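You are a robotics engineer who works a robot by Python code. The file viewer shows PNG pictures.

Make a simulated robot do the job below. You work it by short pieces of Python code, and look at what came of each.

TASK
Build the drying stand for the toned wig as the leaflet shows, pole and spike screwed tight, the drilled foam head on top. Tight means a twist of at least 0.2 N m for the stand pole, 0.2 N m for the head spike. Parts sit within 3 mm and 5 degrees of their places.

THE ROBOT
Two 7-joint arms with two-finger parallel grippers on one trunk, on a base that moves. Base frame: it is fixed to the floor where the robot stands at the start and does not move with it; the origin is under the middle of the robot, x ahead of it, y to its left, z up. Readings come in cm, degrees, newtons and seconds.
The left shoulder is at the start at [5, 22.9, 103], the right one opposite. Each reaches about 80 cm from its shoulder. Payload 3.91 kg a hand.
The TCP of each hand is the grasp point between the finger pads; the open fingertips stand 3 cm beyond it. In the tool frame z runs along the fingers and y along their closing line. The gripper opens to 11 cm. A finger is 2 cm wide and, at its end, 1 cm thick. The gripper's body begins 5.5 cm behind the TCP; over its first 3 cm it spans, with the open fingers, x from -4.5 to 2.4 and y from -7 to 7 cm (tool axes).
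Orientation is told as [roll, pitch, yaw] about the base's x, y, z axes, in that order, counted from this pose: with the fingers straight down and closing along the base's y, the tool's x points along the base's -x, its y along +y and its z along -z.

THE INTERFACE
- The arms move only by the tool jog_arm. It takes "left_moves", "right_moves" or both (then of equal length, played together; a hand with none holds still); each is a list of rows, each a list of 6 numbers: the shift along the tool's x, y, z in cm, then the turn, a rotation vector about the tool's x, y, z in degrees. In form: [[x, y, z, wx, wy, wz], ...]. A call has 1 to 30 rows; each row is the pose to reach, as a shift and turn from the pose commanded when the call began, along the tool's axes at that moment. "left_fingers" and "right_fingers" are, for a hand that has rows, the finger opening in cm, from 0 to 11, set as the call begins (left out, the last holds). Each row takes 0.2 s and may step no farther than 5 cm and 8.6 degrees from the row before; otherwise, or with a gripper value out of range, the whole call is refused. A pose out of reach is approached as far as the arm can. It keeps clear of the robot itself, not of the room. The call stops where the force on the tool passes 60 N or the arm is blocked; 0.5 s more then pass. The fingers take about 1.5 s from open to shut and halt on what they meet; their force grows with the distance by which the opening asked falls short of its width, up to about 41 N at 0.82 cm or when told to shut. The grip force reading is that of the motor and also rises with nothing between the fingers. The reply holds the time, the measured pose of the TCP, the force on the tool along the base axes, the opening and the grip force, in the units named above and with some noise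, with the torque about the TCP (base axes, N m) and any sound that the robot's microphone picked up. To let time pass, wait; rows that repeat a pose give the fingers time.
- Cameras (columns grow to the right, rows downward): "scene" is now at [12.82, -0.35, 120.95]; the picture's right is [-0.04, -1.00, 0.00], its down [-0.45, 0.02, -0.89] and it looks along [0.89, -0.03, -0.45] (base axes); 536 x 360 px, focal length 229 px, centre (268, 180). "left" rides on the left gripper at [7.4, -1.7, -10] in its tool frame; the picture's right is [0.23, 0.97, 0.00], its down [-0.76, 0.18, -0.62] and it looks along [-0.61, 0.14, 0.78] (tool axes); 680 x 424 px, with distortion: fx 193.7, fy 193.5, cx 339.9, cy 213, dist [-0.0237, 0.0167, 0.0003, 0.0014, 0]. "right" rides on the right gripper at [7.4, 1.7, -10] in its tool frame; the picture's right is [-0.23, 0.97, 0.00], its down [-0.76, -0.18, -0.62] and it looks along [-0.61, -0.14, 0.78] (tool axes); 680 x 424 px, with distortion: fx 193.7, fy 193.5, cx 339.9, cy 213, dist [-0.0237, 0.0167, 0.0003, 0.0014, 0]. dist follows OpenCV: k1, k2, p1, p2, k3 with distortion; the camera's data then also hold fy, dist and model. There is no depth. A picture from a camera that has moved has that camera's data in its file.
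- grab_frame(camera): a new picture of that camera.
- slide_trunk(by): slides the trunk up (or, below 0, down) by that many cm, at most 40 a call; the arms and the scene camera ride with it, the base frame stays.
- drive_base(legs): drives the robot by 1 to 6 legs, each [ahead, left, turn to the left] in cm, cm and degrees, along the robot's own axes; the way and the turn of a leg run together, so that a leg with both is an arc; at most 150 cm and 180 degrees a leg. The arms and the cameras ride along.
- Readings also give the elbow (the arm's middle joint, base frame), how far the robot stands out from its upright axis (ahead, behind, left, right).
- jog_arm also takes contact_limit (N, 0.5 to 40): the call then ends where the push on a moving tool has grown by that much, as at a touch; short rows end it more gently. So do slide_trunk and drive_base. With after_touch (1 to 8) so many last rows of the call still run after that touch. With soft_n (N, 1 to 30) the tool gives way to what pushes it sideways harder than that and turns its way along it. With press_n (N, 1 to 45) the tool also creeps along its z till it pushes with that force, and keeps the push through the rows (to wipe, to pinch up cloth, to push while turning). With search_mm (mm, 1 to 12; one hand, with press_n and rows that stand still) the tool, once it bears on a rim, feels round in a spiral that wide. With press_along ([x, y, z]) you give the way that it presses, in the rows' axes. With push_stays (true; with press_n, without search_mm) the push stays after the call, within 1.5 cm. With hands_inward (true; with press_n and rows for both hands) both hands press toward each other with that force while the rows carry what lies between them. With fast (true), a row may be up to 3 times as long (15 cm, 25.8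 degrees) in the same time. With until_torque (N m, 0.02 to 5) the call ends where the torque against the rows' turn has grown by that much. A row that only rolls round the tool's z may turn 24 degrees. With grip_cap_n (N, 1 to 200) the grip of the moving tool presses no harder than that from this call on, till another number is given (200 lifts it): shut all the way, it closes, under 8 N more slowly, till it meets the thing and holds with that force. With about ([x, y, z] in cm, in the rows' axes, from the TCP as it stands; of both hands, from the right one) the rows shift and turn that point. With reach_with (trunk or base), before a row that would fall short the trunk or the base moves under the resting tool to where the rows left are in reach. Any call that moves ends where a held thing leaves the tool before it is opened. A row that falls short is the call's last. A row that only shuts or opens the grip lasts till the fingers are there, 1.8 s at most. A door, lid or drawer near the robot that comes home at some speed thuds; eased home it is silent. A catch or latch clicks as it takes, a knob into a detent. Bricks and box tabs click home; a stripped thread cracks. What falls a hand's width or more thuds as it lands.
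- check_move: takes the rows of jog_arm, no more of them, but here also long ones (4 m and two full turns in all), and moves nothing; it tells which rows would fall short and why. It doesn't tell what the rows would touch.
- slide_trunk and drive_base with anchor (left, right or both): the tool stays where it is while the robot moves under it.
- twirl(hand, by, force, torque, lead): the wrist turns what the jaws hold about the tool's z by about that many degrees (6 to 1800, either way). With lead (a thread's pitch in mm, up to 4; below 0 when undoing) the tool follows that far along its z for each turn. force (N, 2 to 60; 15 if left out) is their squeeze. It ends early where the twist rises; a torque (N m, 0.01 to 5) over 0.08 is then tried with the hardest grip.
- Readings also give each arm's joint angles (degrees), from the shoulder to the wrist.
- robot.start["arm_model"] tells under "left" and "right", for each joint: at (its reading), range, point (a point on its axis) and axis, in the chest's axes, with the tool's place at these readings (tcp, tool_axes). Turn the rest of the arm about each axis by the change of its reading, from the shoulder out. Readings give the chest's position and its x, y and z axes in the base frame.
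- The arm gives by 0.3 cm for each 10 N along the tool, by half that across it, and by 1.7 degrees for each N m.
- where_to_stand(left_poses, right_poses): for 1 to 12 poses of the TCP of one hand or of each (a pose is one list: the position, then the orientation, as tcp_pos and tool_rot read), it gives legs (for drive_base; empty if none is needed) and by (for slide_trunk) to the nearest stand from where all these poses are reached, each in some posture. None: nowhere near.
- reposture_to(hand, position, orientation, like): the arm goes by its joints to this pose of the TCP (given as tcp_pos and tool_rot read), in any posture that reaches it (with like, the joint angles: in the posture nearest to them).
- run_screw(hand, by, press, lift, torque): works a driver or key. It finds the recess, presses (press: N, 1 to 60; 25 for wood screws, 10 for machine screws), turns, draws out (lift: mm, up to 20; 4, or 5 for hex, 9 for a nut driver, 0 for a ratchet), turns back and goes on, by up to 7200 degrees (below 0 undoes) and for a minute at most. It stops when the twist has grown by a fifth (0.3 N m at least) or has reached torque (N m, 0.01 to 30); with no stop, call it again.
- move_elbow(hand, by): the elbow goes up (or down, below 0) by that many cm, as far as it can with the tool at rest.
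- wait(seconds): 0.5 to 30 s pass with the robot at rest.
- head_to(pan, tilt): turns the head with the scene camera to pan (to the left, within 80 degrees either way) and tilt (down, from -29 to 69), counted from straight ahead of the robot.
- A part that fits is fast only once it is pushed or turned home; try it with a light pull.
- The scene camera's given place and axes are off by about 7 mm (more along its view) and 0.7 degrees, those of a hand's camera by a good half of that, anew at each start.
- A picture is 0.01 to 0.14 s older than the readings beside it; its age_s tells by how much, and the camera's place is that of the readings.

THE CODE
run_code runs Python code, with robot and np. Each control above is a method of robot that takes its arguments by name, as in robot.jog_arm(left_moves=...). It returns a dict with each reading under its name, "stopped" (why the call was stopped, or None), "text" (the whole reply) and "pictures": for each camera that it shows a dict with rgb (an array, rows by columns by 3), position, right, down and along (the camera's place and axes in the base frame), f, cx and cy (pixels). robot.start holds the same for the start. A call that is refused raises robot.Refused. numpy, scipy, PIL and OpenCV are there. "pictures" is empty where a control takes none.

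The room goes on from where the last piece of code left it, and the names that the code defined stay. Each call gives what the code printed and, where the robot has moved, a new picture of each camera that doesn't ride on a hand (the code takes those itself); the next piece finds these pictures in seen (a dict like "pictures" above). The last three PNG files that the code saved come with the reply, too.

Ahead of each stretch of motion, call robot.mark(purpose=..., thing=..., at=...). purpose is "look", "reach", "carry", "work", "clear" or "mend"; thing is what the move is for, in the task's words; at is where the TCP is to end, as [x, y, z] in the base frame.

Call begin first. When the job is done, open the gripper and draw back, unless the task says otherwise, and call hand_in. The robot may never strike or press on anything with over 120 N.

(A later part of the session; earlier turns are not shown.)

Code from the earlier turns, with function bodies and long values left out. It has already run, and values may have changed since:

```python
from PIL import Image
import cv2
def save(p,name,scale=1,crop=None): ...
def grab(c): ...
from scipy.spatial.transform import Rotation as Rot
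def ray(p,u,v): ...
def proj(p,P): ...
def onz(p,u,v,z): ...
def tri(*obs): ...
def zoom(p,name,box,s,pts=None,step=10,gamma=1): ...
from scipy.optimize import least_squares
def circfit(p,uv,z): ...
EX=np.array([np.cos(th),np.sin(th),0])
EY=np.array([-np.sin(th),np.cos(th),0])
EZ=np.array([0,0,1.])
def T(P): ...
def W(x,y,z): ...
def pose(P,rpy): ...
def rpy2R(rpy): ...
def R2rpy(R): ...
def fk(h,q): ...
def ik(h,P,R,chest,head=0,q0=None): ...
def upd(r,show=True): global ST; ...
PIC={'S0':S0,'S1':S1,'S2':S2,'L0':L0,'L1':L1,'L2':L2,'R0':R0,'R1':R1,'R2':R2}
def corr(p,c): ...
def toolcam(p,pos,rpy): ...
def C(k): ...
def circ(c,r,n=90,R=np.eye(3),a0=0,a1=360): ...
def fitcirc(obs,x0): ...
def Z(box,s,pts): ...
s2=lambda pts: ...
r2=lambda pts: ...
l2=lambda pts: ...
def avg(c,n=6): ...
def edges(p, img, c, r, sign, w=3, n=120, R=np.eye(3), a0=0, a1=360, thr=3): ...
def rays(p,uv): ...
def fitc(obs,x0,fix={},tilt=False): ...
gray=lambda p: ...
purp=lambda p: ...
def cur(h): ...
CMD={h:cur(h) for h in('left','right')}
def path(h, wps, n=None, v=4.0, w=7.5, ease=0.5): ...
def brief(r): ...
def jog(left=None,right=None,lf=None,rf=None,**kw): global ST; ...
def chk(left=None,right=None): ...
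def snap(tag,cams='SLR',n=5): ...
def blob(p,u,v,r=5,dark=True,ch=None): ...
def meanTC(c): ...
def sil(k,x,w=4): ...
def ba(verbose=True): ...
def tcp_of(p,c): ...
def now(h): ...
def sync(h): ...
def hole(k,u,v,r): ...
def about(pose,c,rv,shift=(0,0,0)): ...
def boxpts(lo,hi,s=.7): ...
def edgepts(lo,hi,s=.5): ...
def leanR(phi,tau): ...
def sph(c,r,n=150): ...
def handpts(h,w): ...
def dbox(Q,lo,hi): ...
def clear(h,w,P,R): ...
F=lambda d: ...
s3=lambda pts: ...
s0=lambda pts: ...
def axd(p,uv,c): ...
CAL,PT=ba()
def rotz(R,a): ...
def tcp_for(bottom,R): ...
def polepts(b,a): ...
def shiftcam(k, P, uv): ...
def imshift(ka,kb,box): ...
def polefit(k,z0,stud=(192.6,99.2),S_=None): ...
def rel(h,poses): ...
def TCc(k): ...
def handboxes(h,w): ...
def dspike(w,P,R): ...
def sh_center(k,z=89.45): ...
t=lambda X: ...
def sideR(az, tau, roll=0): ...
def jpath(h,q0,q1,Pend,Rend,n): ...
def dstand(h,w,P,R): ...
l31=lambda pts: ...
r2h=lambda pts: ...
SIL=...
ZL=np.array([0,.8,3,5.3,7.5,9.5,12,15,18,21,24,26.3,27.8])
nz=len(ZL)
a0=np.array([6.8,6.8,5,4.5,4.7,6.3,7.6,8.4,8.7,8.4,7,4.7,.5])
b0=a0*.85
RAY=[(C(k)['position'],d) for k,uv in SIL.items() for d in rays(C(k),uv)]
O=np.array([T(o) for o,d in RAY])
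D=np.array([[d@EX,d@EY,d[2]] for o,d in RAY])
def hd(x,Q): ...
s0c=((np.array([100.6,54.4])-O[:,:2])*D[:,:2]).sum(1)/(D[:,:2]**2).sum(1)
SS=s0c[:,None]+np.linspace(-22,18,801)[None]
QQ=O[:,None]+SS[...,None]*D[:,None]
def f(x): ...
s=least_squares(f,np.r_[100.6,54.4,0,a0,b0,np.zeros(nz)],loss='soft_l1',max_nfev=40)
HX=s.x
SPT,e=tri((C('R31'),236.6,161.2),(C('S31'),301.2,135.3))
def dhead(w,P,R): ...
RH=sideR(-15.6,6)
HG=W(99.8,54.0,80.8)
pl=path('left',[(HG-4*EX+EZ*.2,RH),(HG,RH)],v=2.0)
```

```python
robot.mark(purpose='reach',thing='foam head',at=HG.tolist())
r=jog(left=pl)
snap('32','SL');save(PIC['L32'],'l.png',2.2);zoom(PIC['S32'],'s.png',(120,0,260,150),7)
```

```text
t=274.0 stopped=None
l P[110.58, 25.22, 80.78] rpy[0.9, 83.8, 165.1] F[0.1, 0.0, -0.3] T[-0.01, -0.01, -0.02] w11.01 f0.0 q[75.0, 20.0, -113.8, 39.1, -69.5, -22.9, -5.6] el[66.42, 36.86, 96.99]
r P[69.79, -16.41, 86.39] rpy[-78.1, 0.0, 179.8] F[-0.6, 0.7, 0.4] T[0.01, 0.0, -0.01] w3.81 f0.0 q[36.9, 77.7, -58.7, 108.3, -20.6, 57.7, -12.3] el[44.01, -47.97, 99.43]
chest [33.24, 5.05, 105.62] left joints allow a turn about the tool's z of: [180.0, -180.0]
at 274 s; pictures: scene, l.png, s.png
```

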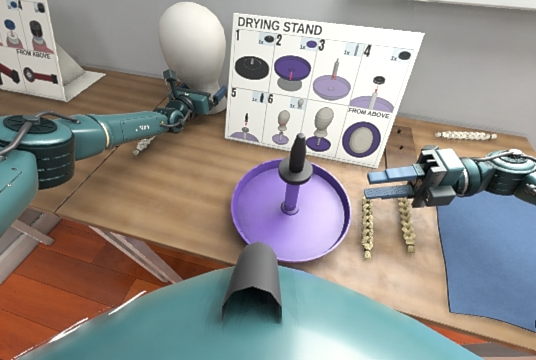

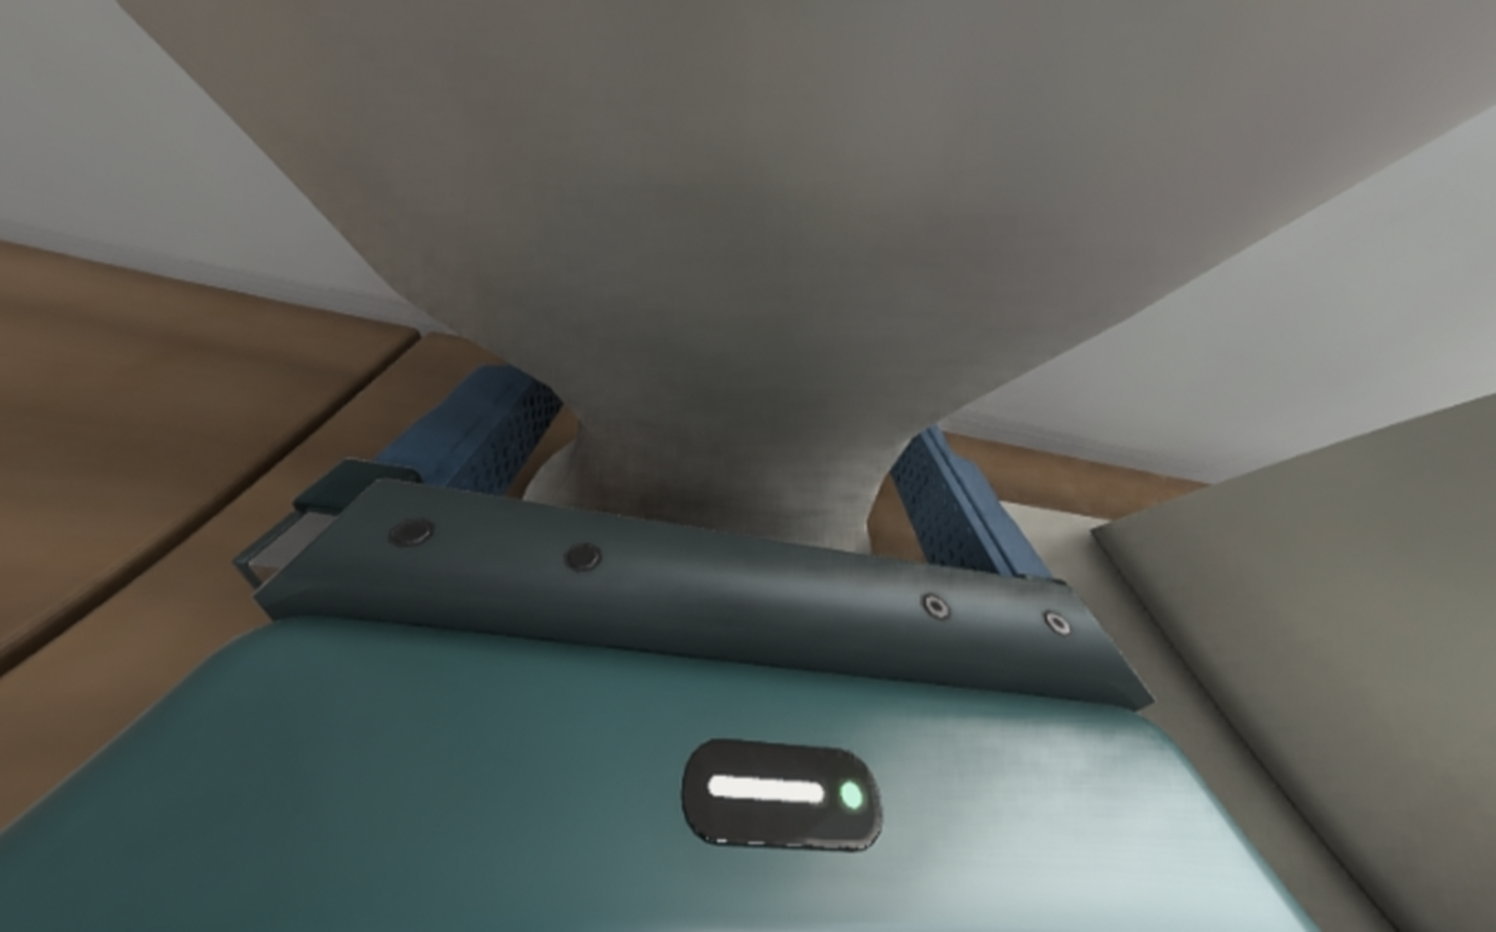

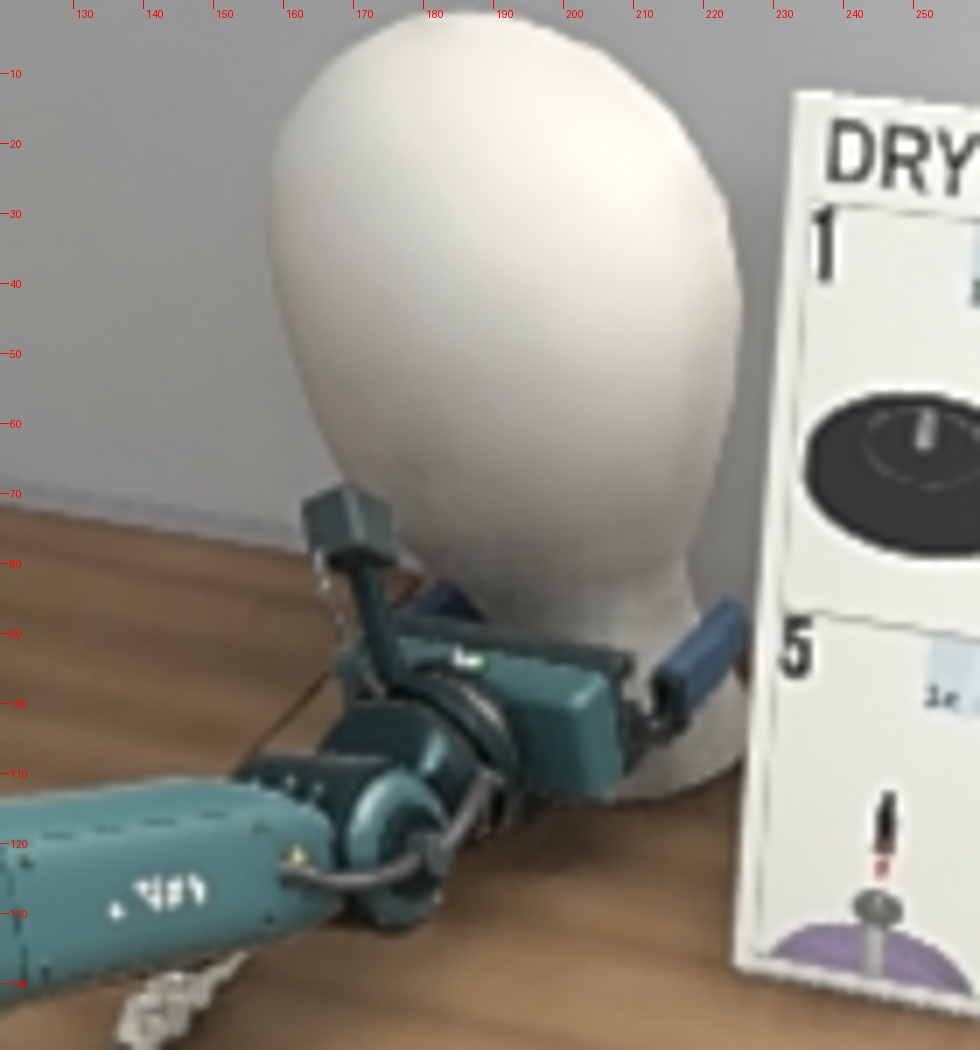

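```python
r=jog(left=[CMD['left']]*2,lf=0,grip_cap_n=20)
snap('33','SL');zoom(PIC['S33'],'s.png',(120,0,260,150),7)
GH=cur('left')
print(imshift('S32','S33',(150,2,228,70)))
```

```text
t=275.2 stopped=None
l P[110.56, 25.24, 80.77] rpy[1.1, 83.8, 165.3] F[-0.1, -0.3, 0.5] T[-0.02, -0.04, 0.0] w9.98 f16.9 q[75.0, 20.0, -113.8, 39.2, -69.3, -23.0, -5.7] el[66.42, 36.86, 96.99]
r P[69.78, -16.4, 86.4] rpy[-78.1, 0.0, 179.8] F[0.0, 0.3, -0.5] T[0.0, -0.04, 0.01] w3.81 f0.2 q[36.9, 77.7, -58.7, 108.3, -20.6, 57.7, -12.3] el[44.01, -47.97, 99.43]
chest [33.24, 5.06, 105.62] left_mean force: [-0.17, 0.07, -0.01] | right_mean force: [0.15, 0.08, -0.15] | left joints allow a turn about the tool's z of: [180.0, -180.0]
[1.2795507  0.14547299]
at 275 s; pictures: scene, s.png
```

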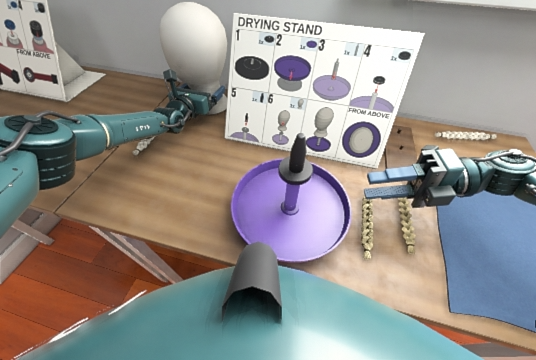

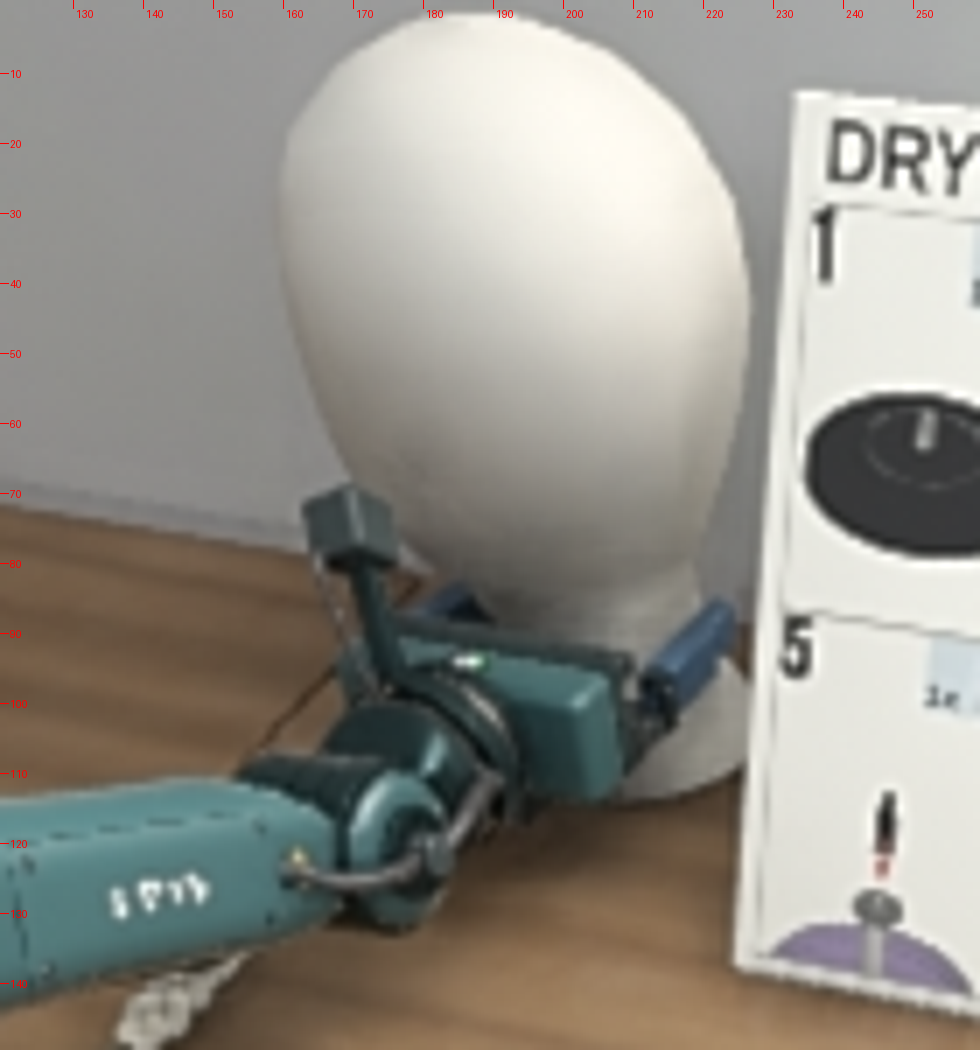

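```python
def rect(k,u0,u1,v0,v1,s=45):
    BL,BR,TR=PT['lBL'],PT['lBR'],PT['lTR'];ex=(BR-BL)/np.linalg.norm(BR-BL);ey=TR-BR;ey-=ex*(ey@ex);ey/=np.linalg.norm(ey)
    U_,V_=np.meshgrid(np.arange(u0,u1,1/s),np.arange(v1,v0,-1/s));X=BL+U_[...,None]*ex+V_[...,None]*ey
    uv=proj(C(k),X.reshape(-1,3)).reshape(*U_.shape,2).astype(np.float32);return cv2.remap(PIC[k]['rgb'],uv[...,0],uv[...,1],cv2.INTER_CUBIC)
Image.fromarray(rect('R30',18,42,0,15,55)).save('a.png');Image.fromarray(rect('L31',0,22,0,28,40)).save('b.png');Image.fromarray(rect('L2',8,42,0,15,45)).save('c.png')
```

```text
at 275 s; pictures: a.png, b.png, c.png
```

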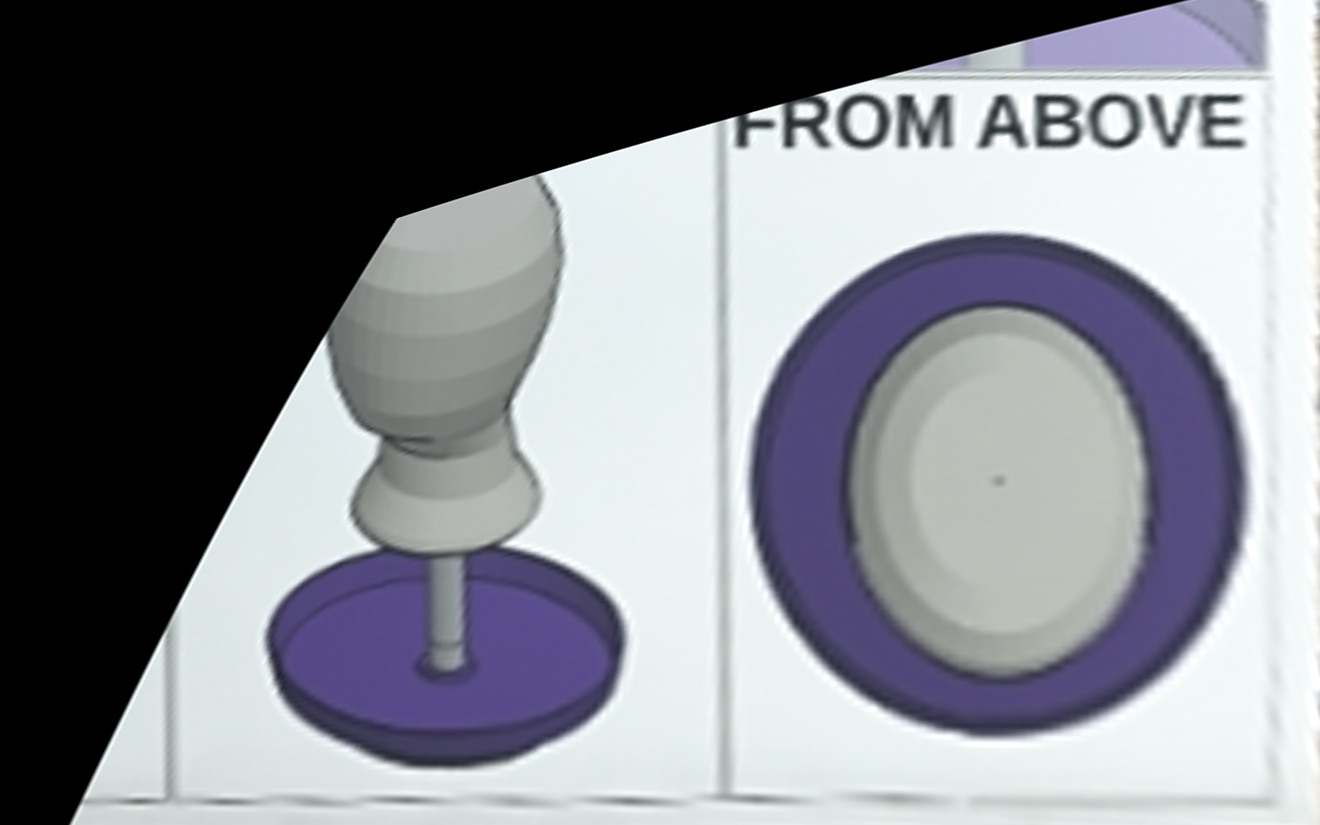

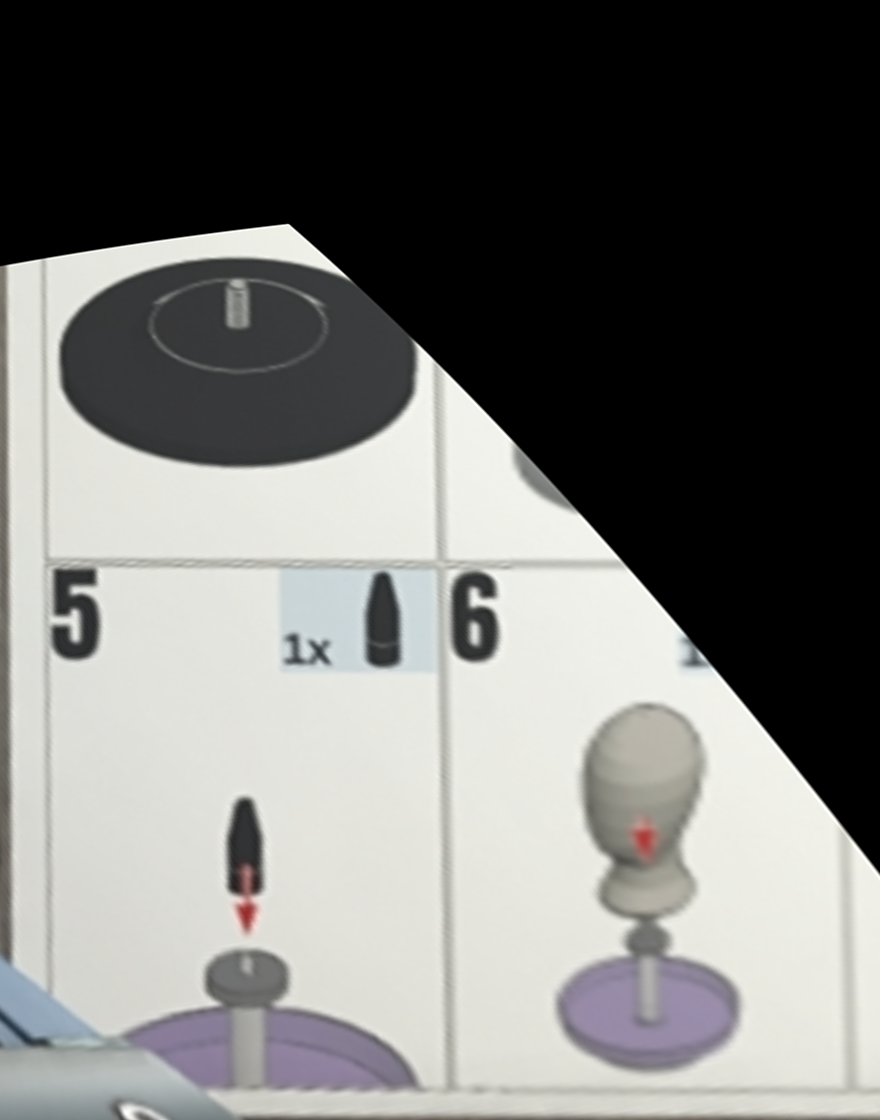

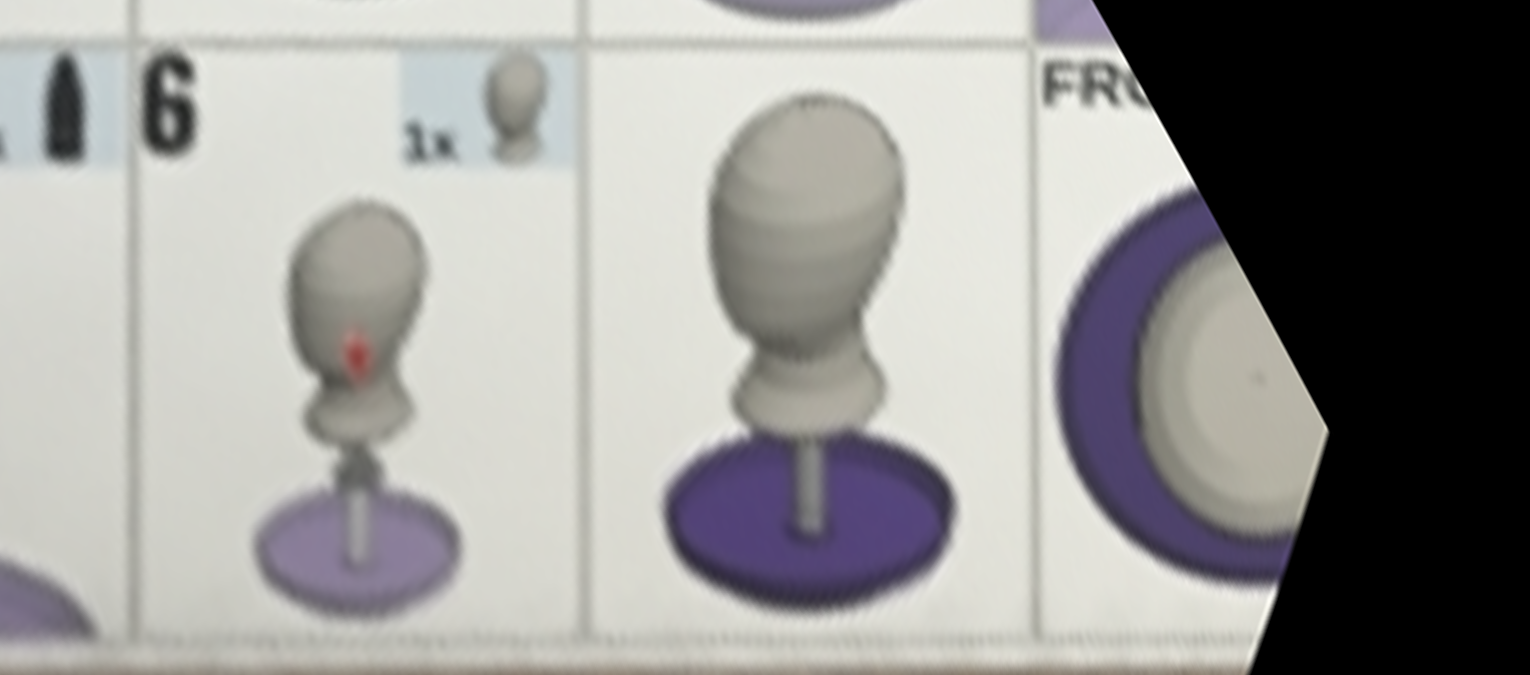

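```python
Pg,Rg=GH;FC_t=Rg.T@(W(100.47,53.97,74.85)-Pg);UP_t=Rg.T@EZ;print(FC_t,UP_t)
Pc,Rc=CMD['left']
SPT=np.array([70.03,-0.1,97.7])
Rf=rotz(Rc,-90.4);hov=SPT+[0,0,2.2]-Rf@FC_t;print(hov)
robot.mark(purpose='carry',thing='foam head',at=(hov-EZ*9.3).tolist())
r=jog(left=path('left',[(Pc+EZ*1.2-EX*.2,Rc),(Pc+EZ*3.5-EX*2.5+EY*.4,Rc)],v=1.3))
snap('34','SL');print(np.abs(PIC['L34']['rgb'].astype(int)-PIC['L33']['rgb']).mean())
Image.fromarray(np.vstack([PIC['L33']['rgb'][:270],PIC['L34']['rgb'][:270]])).resize((1360,1080)).save('l.png')
pl=path('left',[(W(89,54.5,91),rotz(Rc,-6)),(W(78,46,102),rotz(Rc,-35)),(W(69.5,32,106.4),rotz(Rc,-70)),(hov,Rf)],v=2.4,w=5,ease=.5);print(len(pl));chk(left=pl)
```

```text
[-5.80231605  0.05712168  1.40527046] [ 0.99415096  0.00207331 -0.10797945]
[ 70.30295596   0.64467568 105.81742112]
t=276.4 stopped=None
l P[108.24, 26.33, 84.23] rpy[1.3, 83.6, 165.5] F[-1.0, 0.9, -0.3] T[-0.01, 0.04, 0.0] w9.98 f17.0 q[80.5, 29.7, -113.0, 57.3, -53.1, -24.0, -25.0] el[65.77, 41.91, 100.3]
r P[69.79, -16.4, 86.4] rpy[-78.1, 0.0, 179.8] F[-0.6, -0.3, -0.6] T[-0.02, 0.0, 0.01] w3.81 f0.0 q[36.9, 77.7, -58.7, 108.3, -20.6, 57.7, -12.3] el[44.01, -47.97, 99.43]
chest [33.24, 5.06, 105.62] left joints allow a turn about the tool's z of: [160.0, -360.0]
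12.371931650018498
27
every row is in reach
at 276 s; pictures: scene, l.png
```

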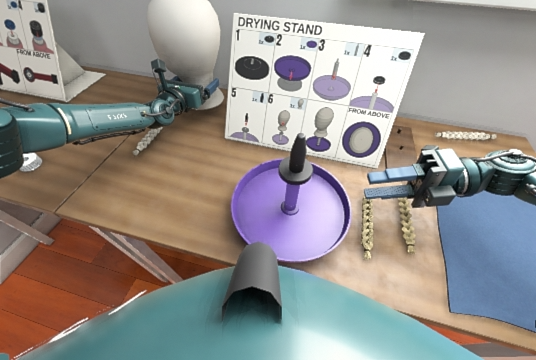

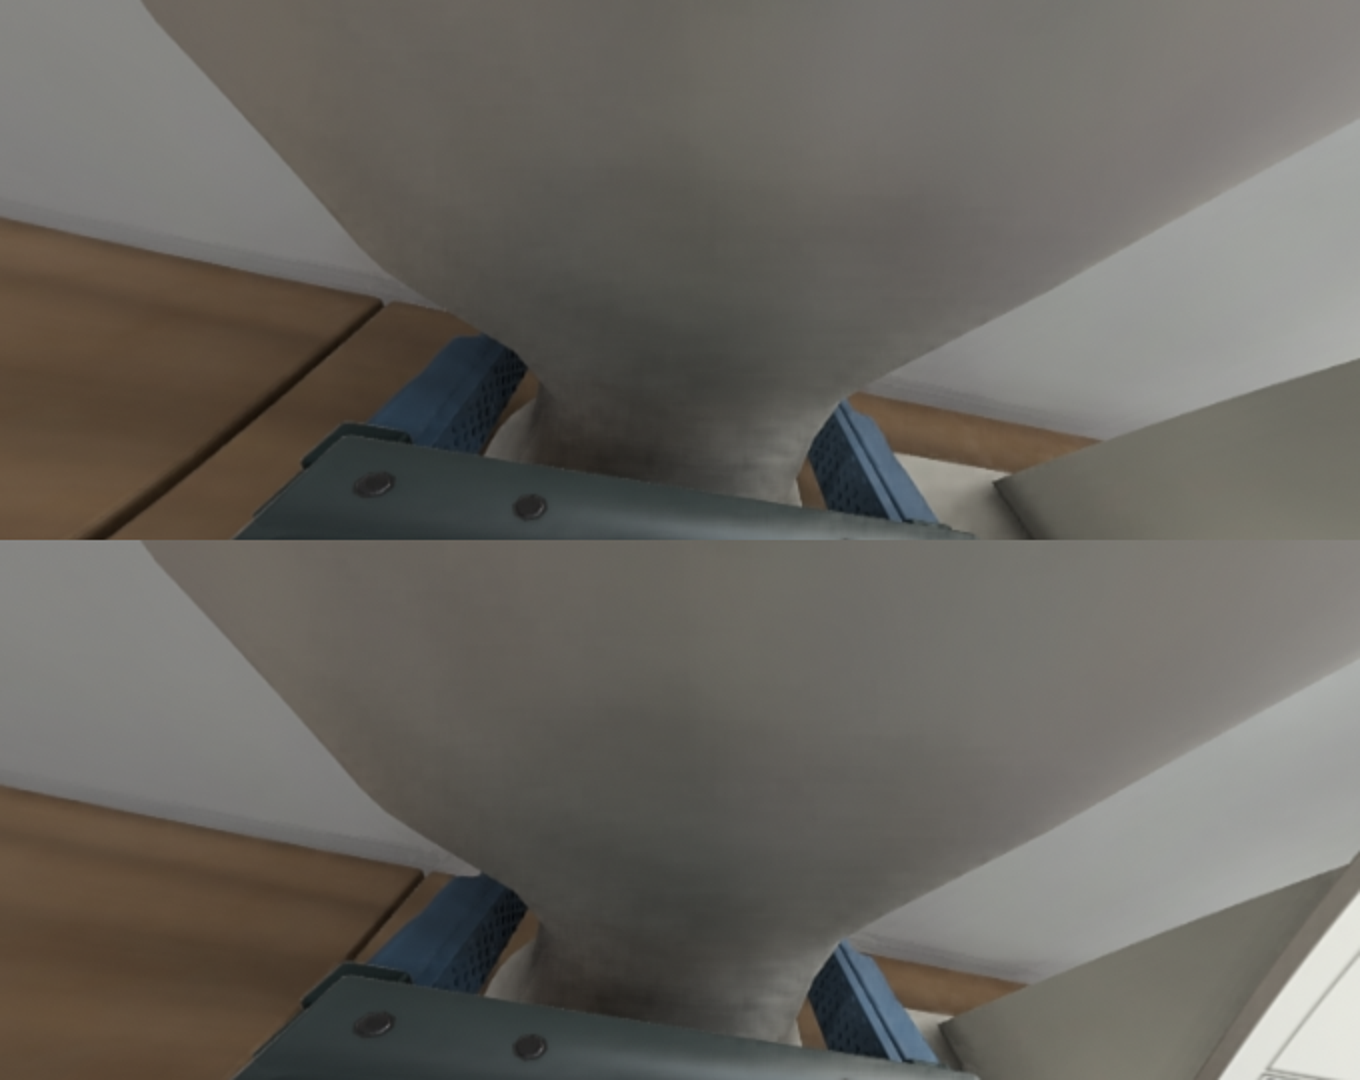

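```python
r=jog(left=pl)
snap('35');save(PIC['R35'],'r.png',2.2);save(PIC['S35'],'s.png',2.5);save(PIC['L35'],'l.png',1.5)
```

```text
t=282.5 stopped=None
l P[70.12, 0.74, 105.88] rpy[1.3, 84.0, 75.0] F[0.6, 0.4, -0.6] T[0.02, 0.02, 0.05] w9.98 f17.4 q[66.5, 33.4, -56.7, 109.6, -46.9, 48.5, -49.5] el[63.02, 43.64, 95.87]
r P[69.79, -16.4, 86.4] rpy[-78.1, 0.1, 179.8] F[0.5, 0.4, -0.6] T[-0.01, 0.0, 0.02] w3.81 f0.0 q[36.8, 77.6, -58.8, 108.2, -20.6, 57.7, -12.4] el[44.01, -47.97, 99.43]
chest [33.28, 5.01, 105.61] left joints allow a turn about the tool's z of: [140.0, -300.0]
at 282 s; pictures: scene, r.png, s.png, l.png
```

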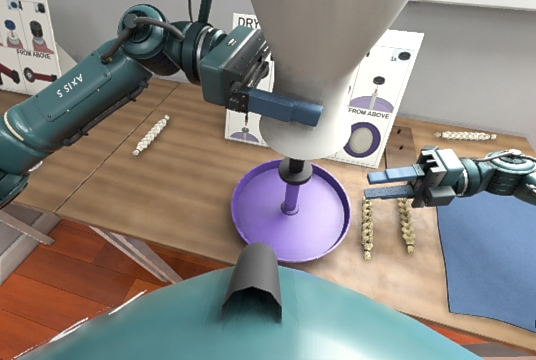

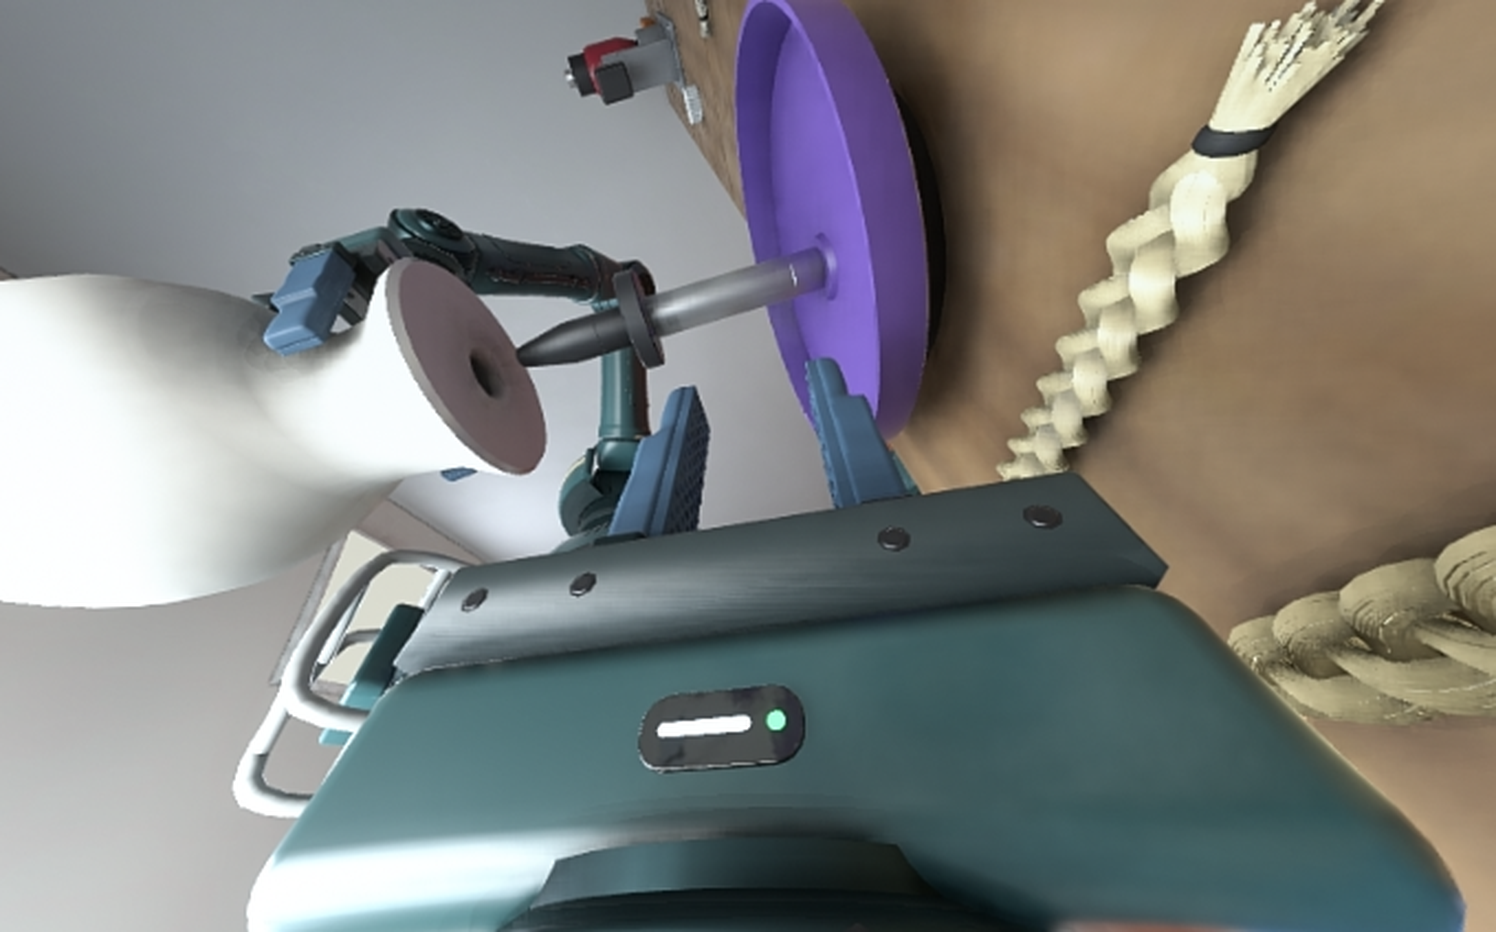

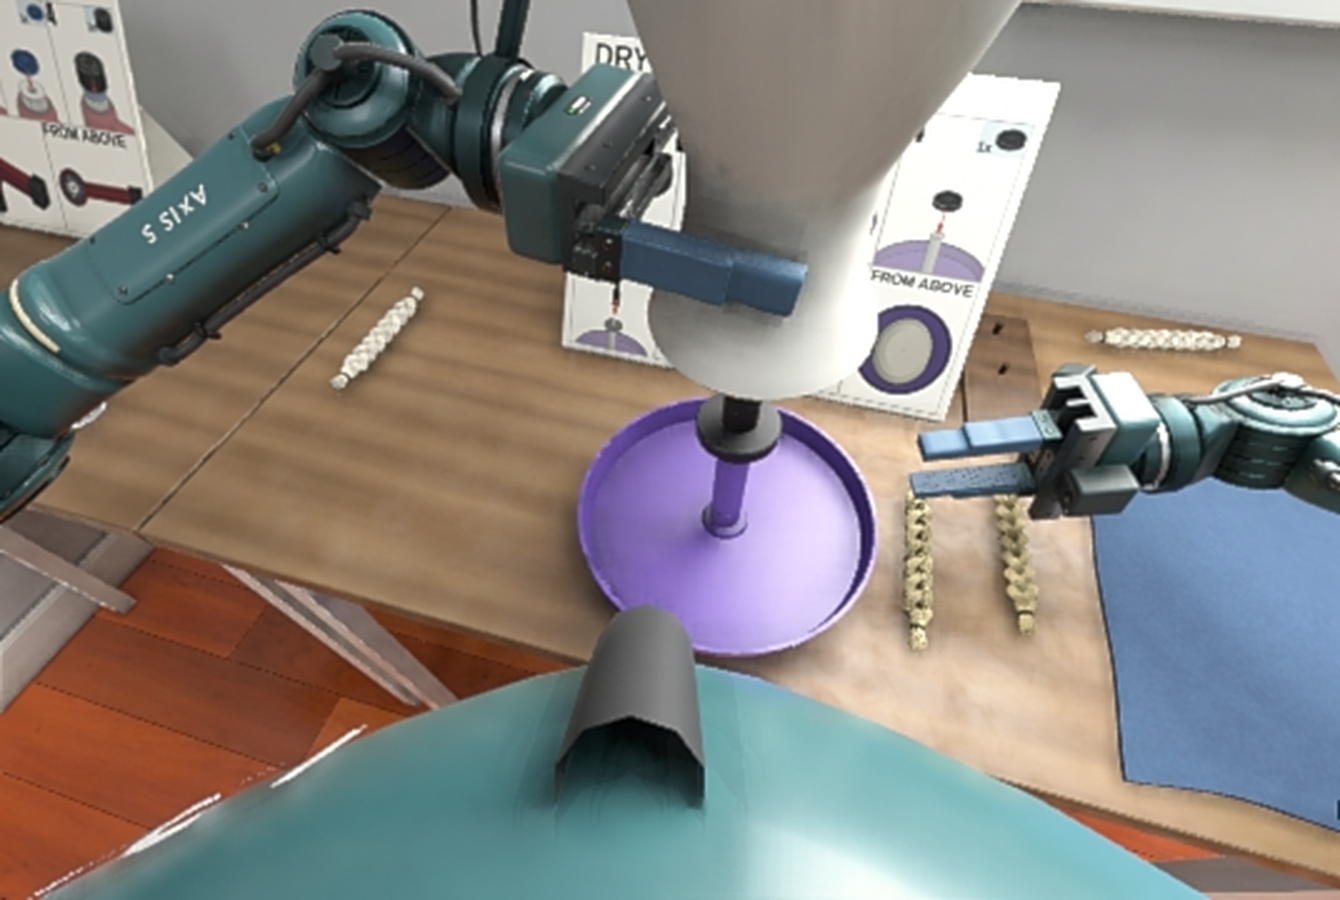

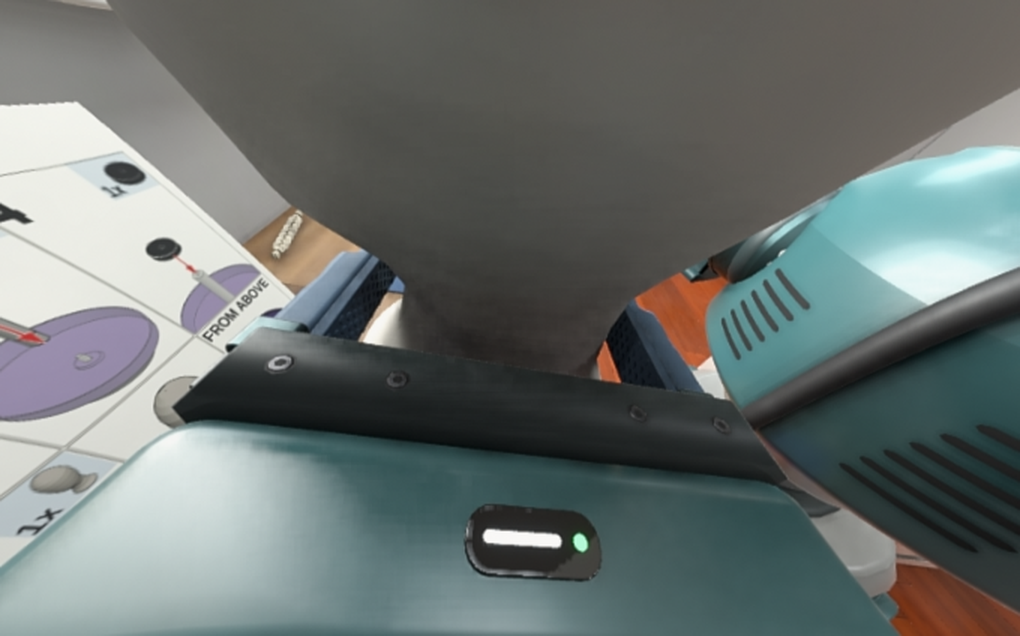

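```python
Pn,Rn=cur('left');fc=Pn+Rn@FC_t;print(fc,Rn@UP_t)
zoom(PIC['R35'],'a.png',(160,108,300,222),10,proj(C('R35'),np.vstack([circ([*SPT[:2],fc[2]],1.25,24),circ(SPT,.57,12),circ([*SPT[:2],90.63],2.85,30)])),gamma=.7)
zoom(PIC['S35'],'b.png',(250,90,365,190),10)
```

```text
[6.98297274e+01 5.14211533e-04 9.99627522e+01] [0.00126742 0.00327351 0.99999384]
at 282 s; pictures: a.png, b.png
```

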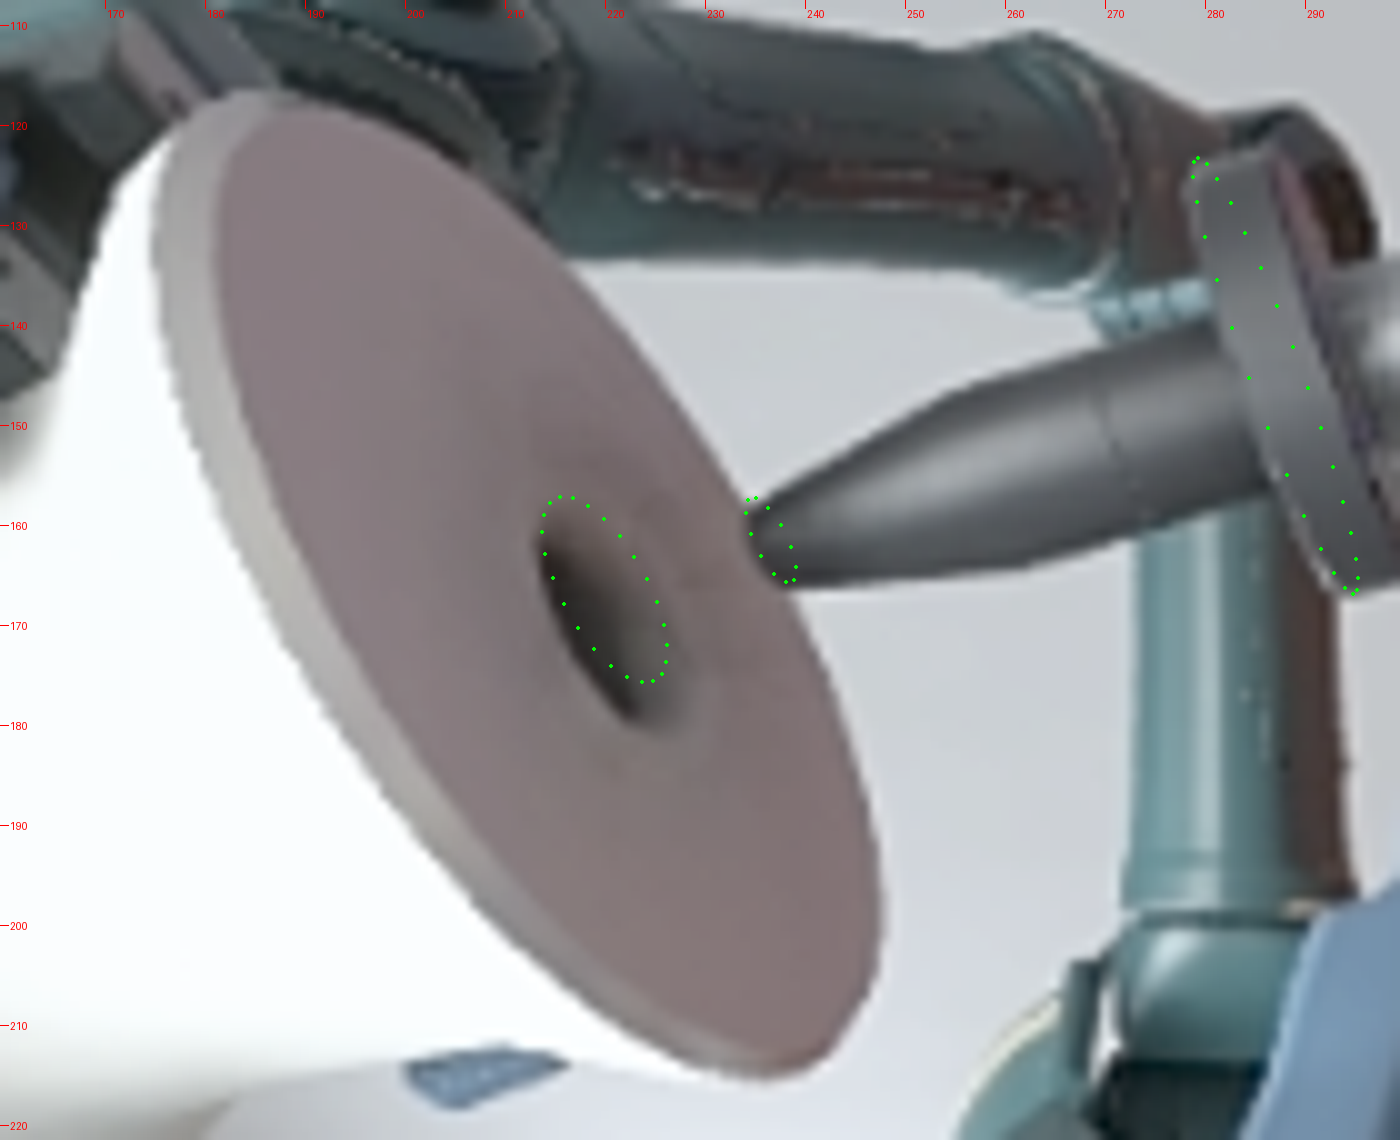

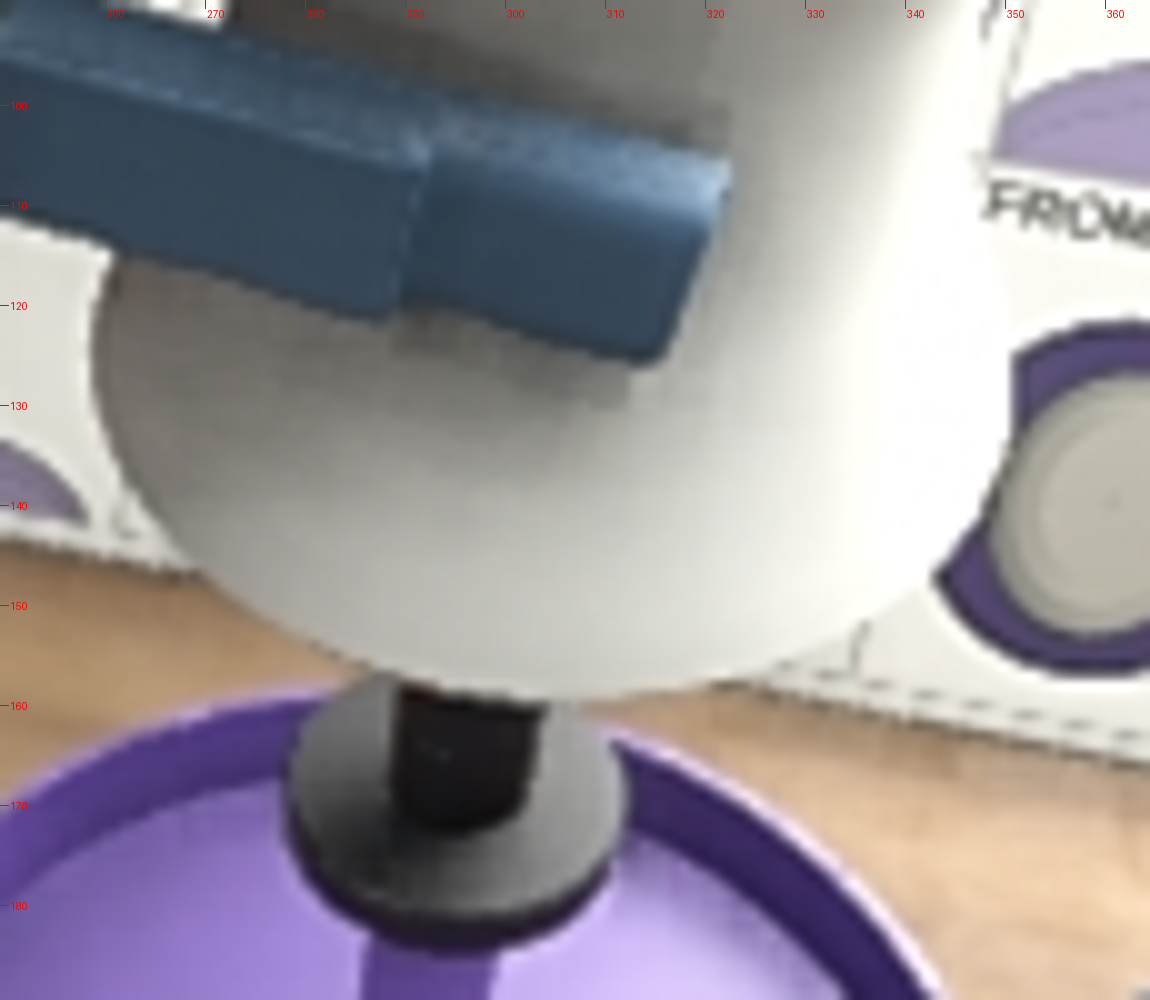

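```python
r35=lambda pts:Z((160,108),10,pts); s35=lambda pts:Z((250,90),10,pts)
fR=r35([(217,250),(225,165),(262,120),(310,106),(380,125),(470,175),(565,260),(660,370),(735,485),(830,665),(870,790),(885,900),(870,1000),(825,1055),(780,1065),(700,1040),(600,975),(500,875),(410,745),(320,585),(255,435),(228,330)])
fS=s35([(120,470),(190,565),(280,628),(400,678),(560,700),(700,685),(830,650),(935,575),(995,480)])
hR=r35([(535,545),(540,580),(560,630),(590,680),(620,718),(645,729)])
def fitfoot(kR,fR,kS,fS,z0):
    DD=[(C(k)['position'],rays(C(k),e)) for k,e in((kR,fR),(kS,fS))]
    def f(x):
        R=Rot.from_euler('xyz',x[3:6],degrees=True).as_matrix();n=R[:,2];out=[]
        for o,d in DD:
            Q=(o+d*(((x[:3]-o)@n)/(d@n))[:,None]-x[:3])@R;out.append((np.hypot(Q[:,0]/x[6],Q[:,1]/x[7])-1)*6/.07)
        return np.r_[np.concatenate(out),(x[2]-z0)/.3,x[3:5]/3]
    s=least_squares(f,[70,0,z0,0,0,-15,6.9,5.5],loss='soft_l1');return s.x,np.abs(s.fun).mean()*.07
FX,e=fitfoot('R35',fR,'S35',fS,fc[2]);print(FX.round(2),e)
print('hole',fitc([(C('R35'),hR)],[*FX[:3],1.3],fix={2:FX[2],3:1.3}),onz(C('R35'),220.3,170.8,FX[2]))
print('spike tip',tri((C('R35'),236.2,161.8),(C('S31'),301.2,135.3)))
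print('disc S',fitc([(C('S35'),s35([(288,790),(310,860),(380,905),(460,917),(550,895),(610,850),(628,790)]))],[70,0,90.63,2.85],fix={2:90.63}))
```

```text
[ 69.6   -0.51  99.77   1.01   1.61 -32.39   6.64   5.98] 0.038844264748546686
hole (array([69.809, -1.081, 99.767,  1.3  ,  0.   ,  0.   ]), np.float64(0.064)) [69.80739866 -1.15197277 99.76688657]
spike tip (array([70.01, -0.28, 97.63]), [0.08, 0.08])
disc S (array([7.0065e+01, 4.3000e-02, 9.0630e+01, 3.0210e+00, 0.0000e+00,
       0.0000e+00]), np.float64(0.008))
at 282 s; pictures: none, as the robot has not moved
```

```python
def lat(k,uv1,uv2,x=69.8):
    p=C(k);d=rays(p,[uv1,uv2])[:,:2];d/=np.linalg.norm(d,axis=1)[:,None];m=d.sum(0);m/=np.linalg.norm(m);o=p['position'][:2];s=(x-o[0])/m[0]
    return (o+s*m).round(2),round(s*np.sin(np.arccos(d[0]@m)),2)
print('foot S',lat('S35',*s35([(92,345),(1010,400)])))
print('spike S',lat('S35',*s35([(393,740),(537,740)]),x=70.03),'disc',lat('S35',*s35([(282,790),(630,800)]),x=70.03))
zoom(PIC['S31'],'a.png',(280,125,320,190),16,proj(C('S31'),np.vstack([circ([70.03,-.1,97.7],.57,12),circ([70.03,-.1,94.3],1.2,24)])),step=5)
zoom(PIC['R35'],'b.png',(200,145,245,192),22,proj(C('R35'),np.vstack([circ(FX[:3],1.35,24),[FX[:3]]])),step=5,gamma=.7)
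```

```text
foot S (array([69.8, -0.3]), np.float64(6.09))
spike S (array([70.03, -0.14]), np.float64(1.17)) disc (array([70.03, -0.09]), np.float64(2.91))
at 282 s; pictures: a.png, b.png
```

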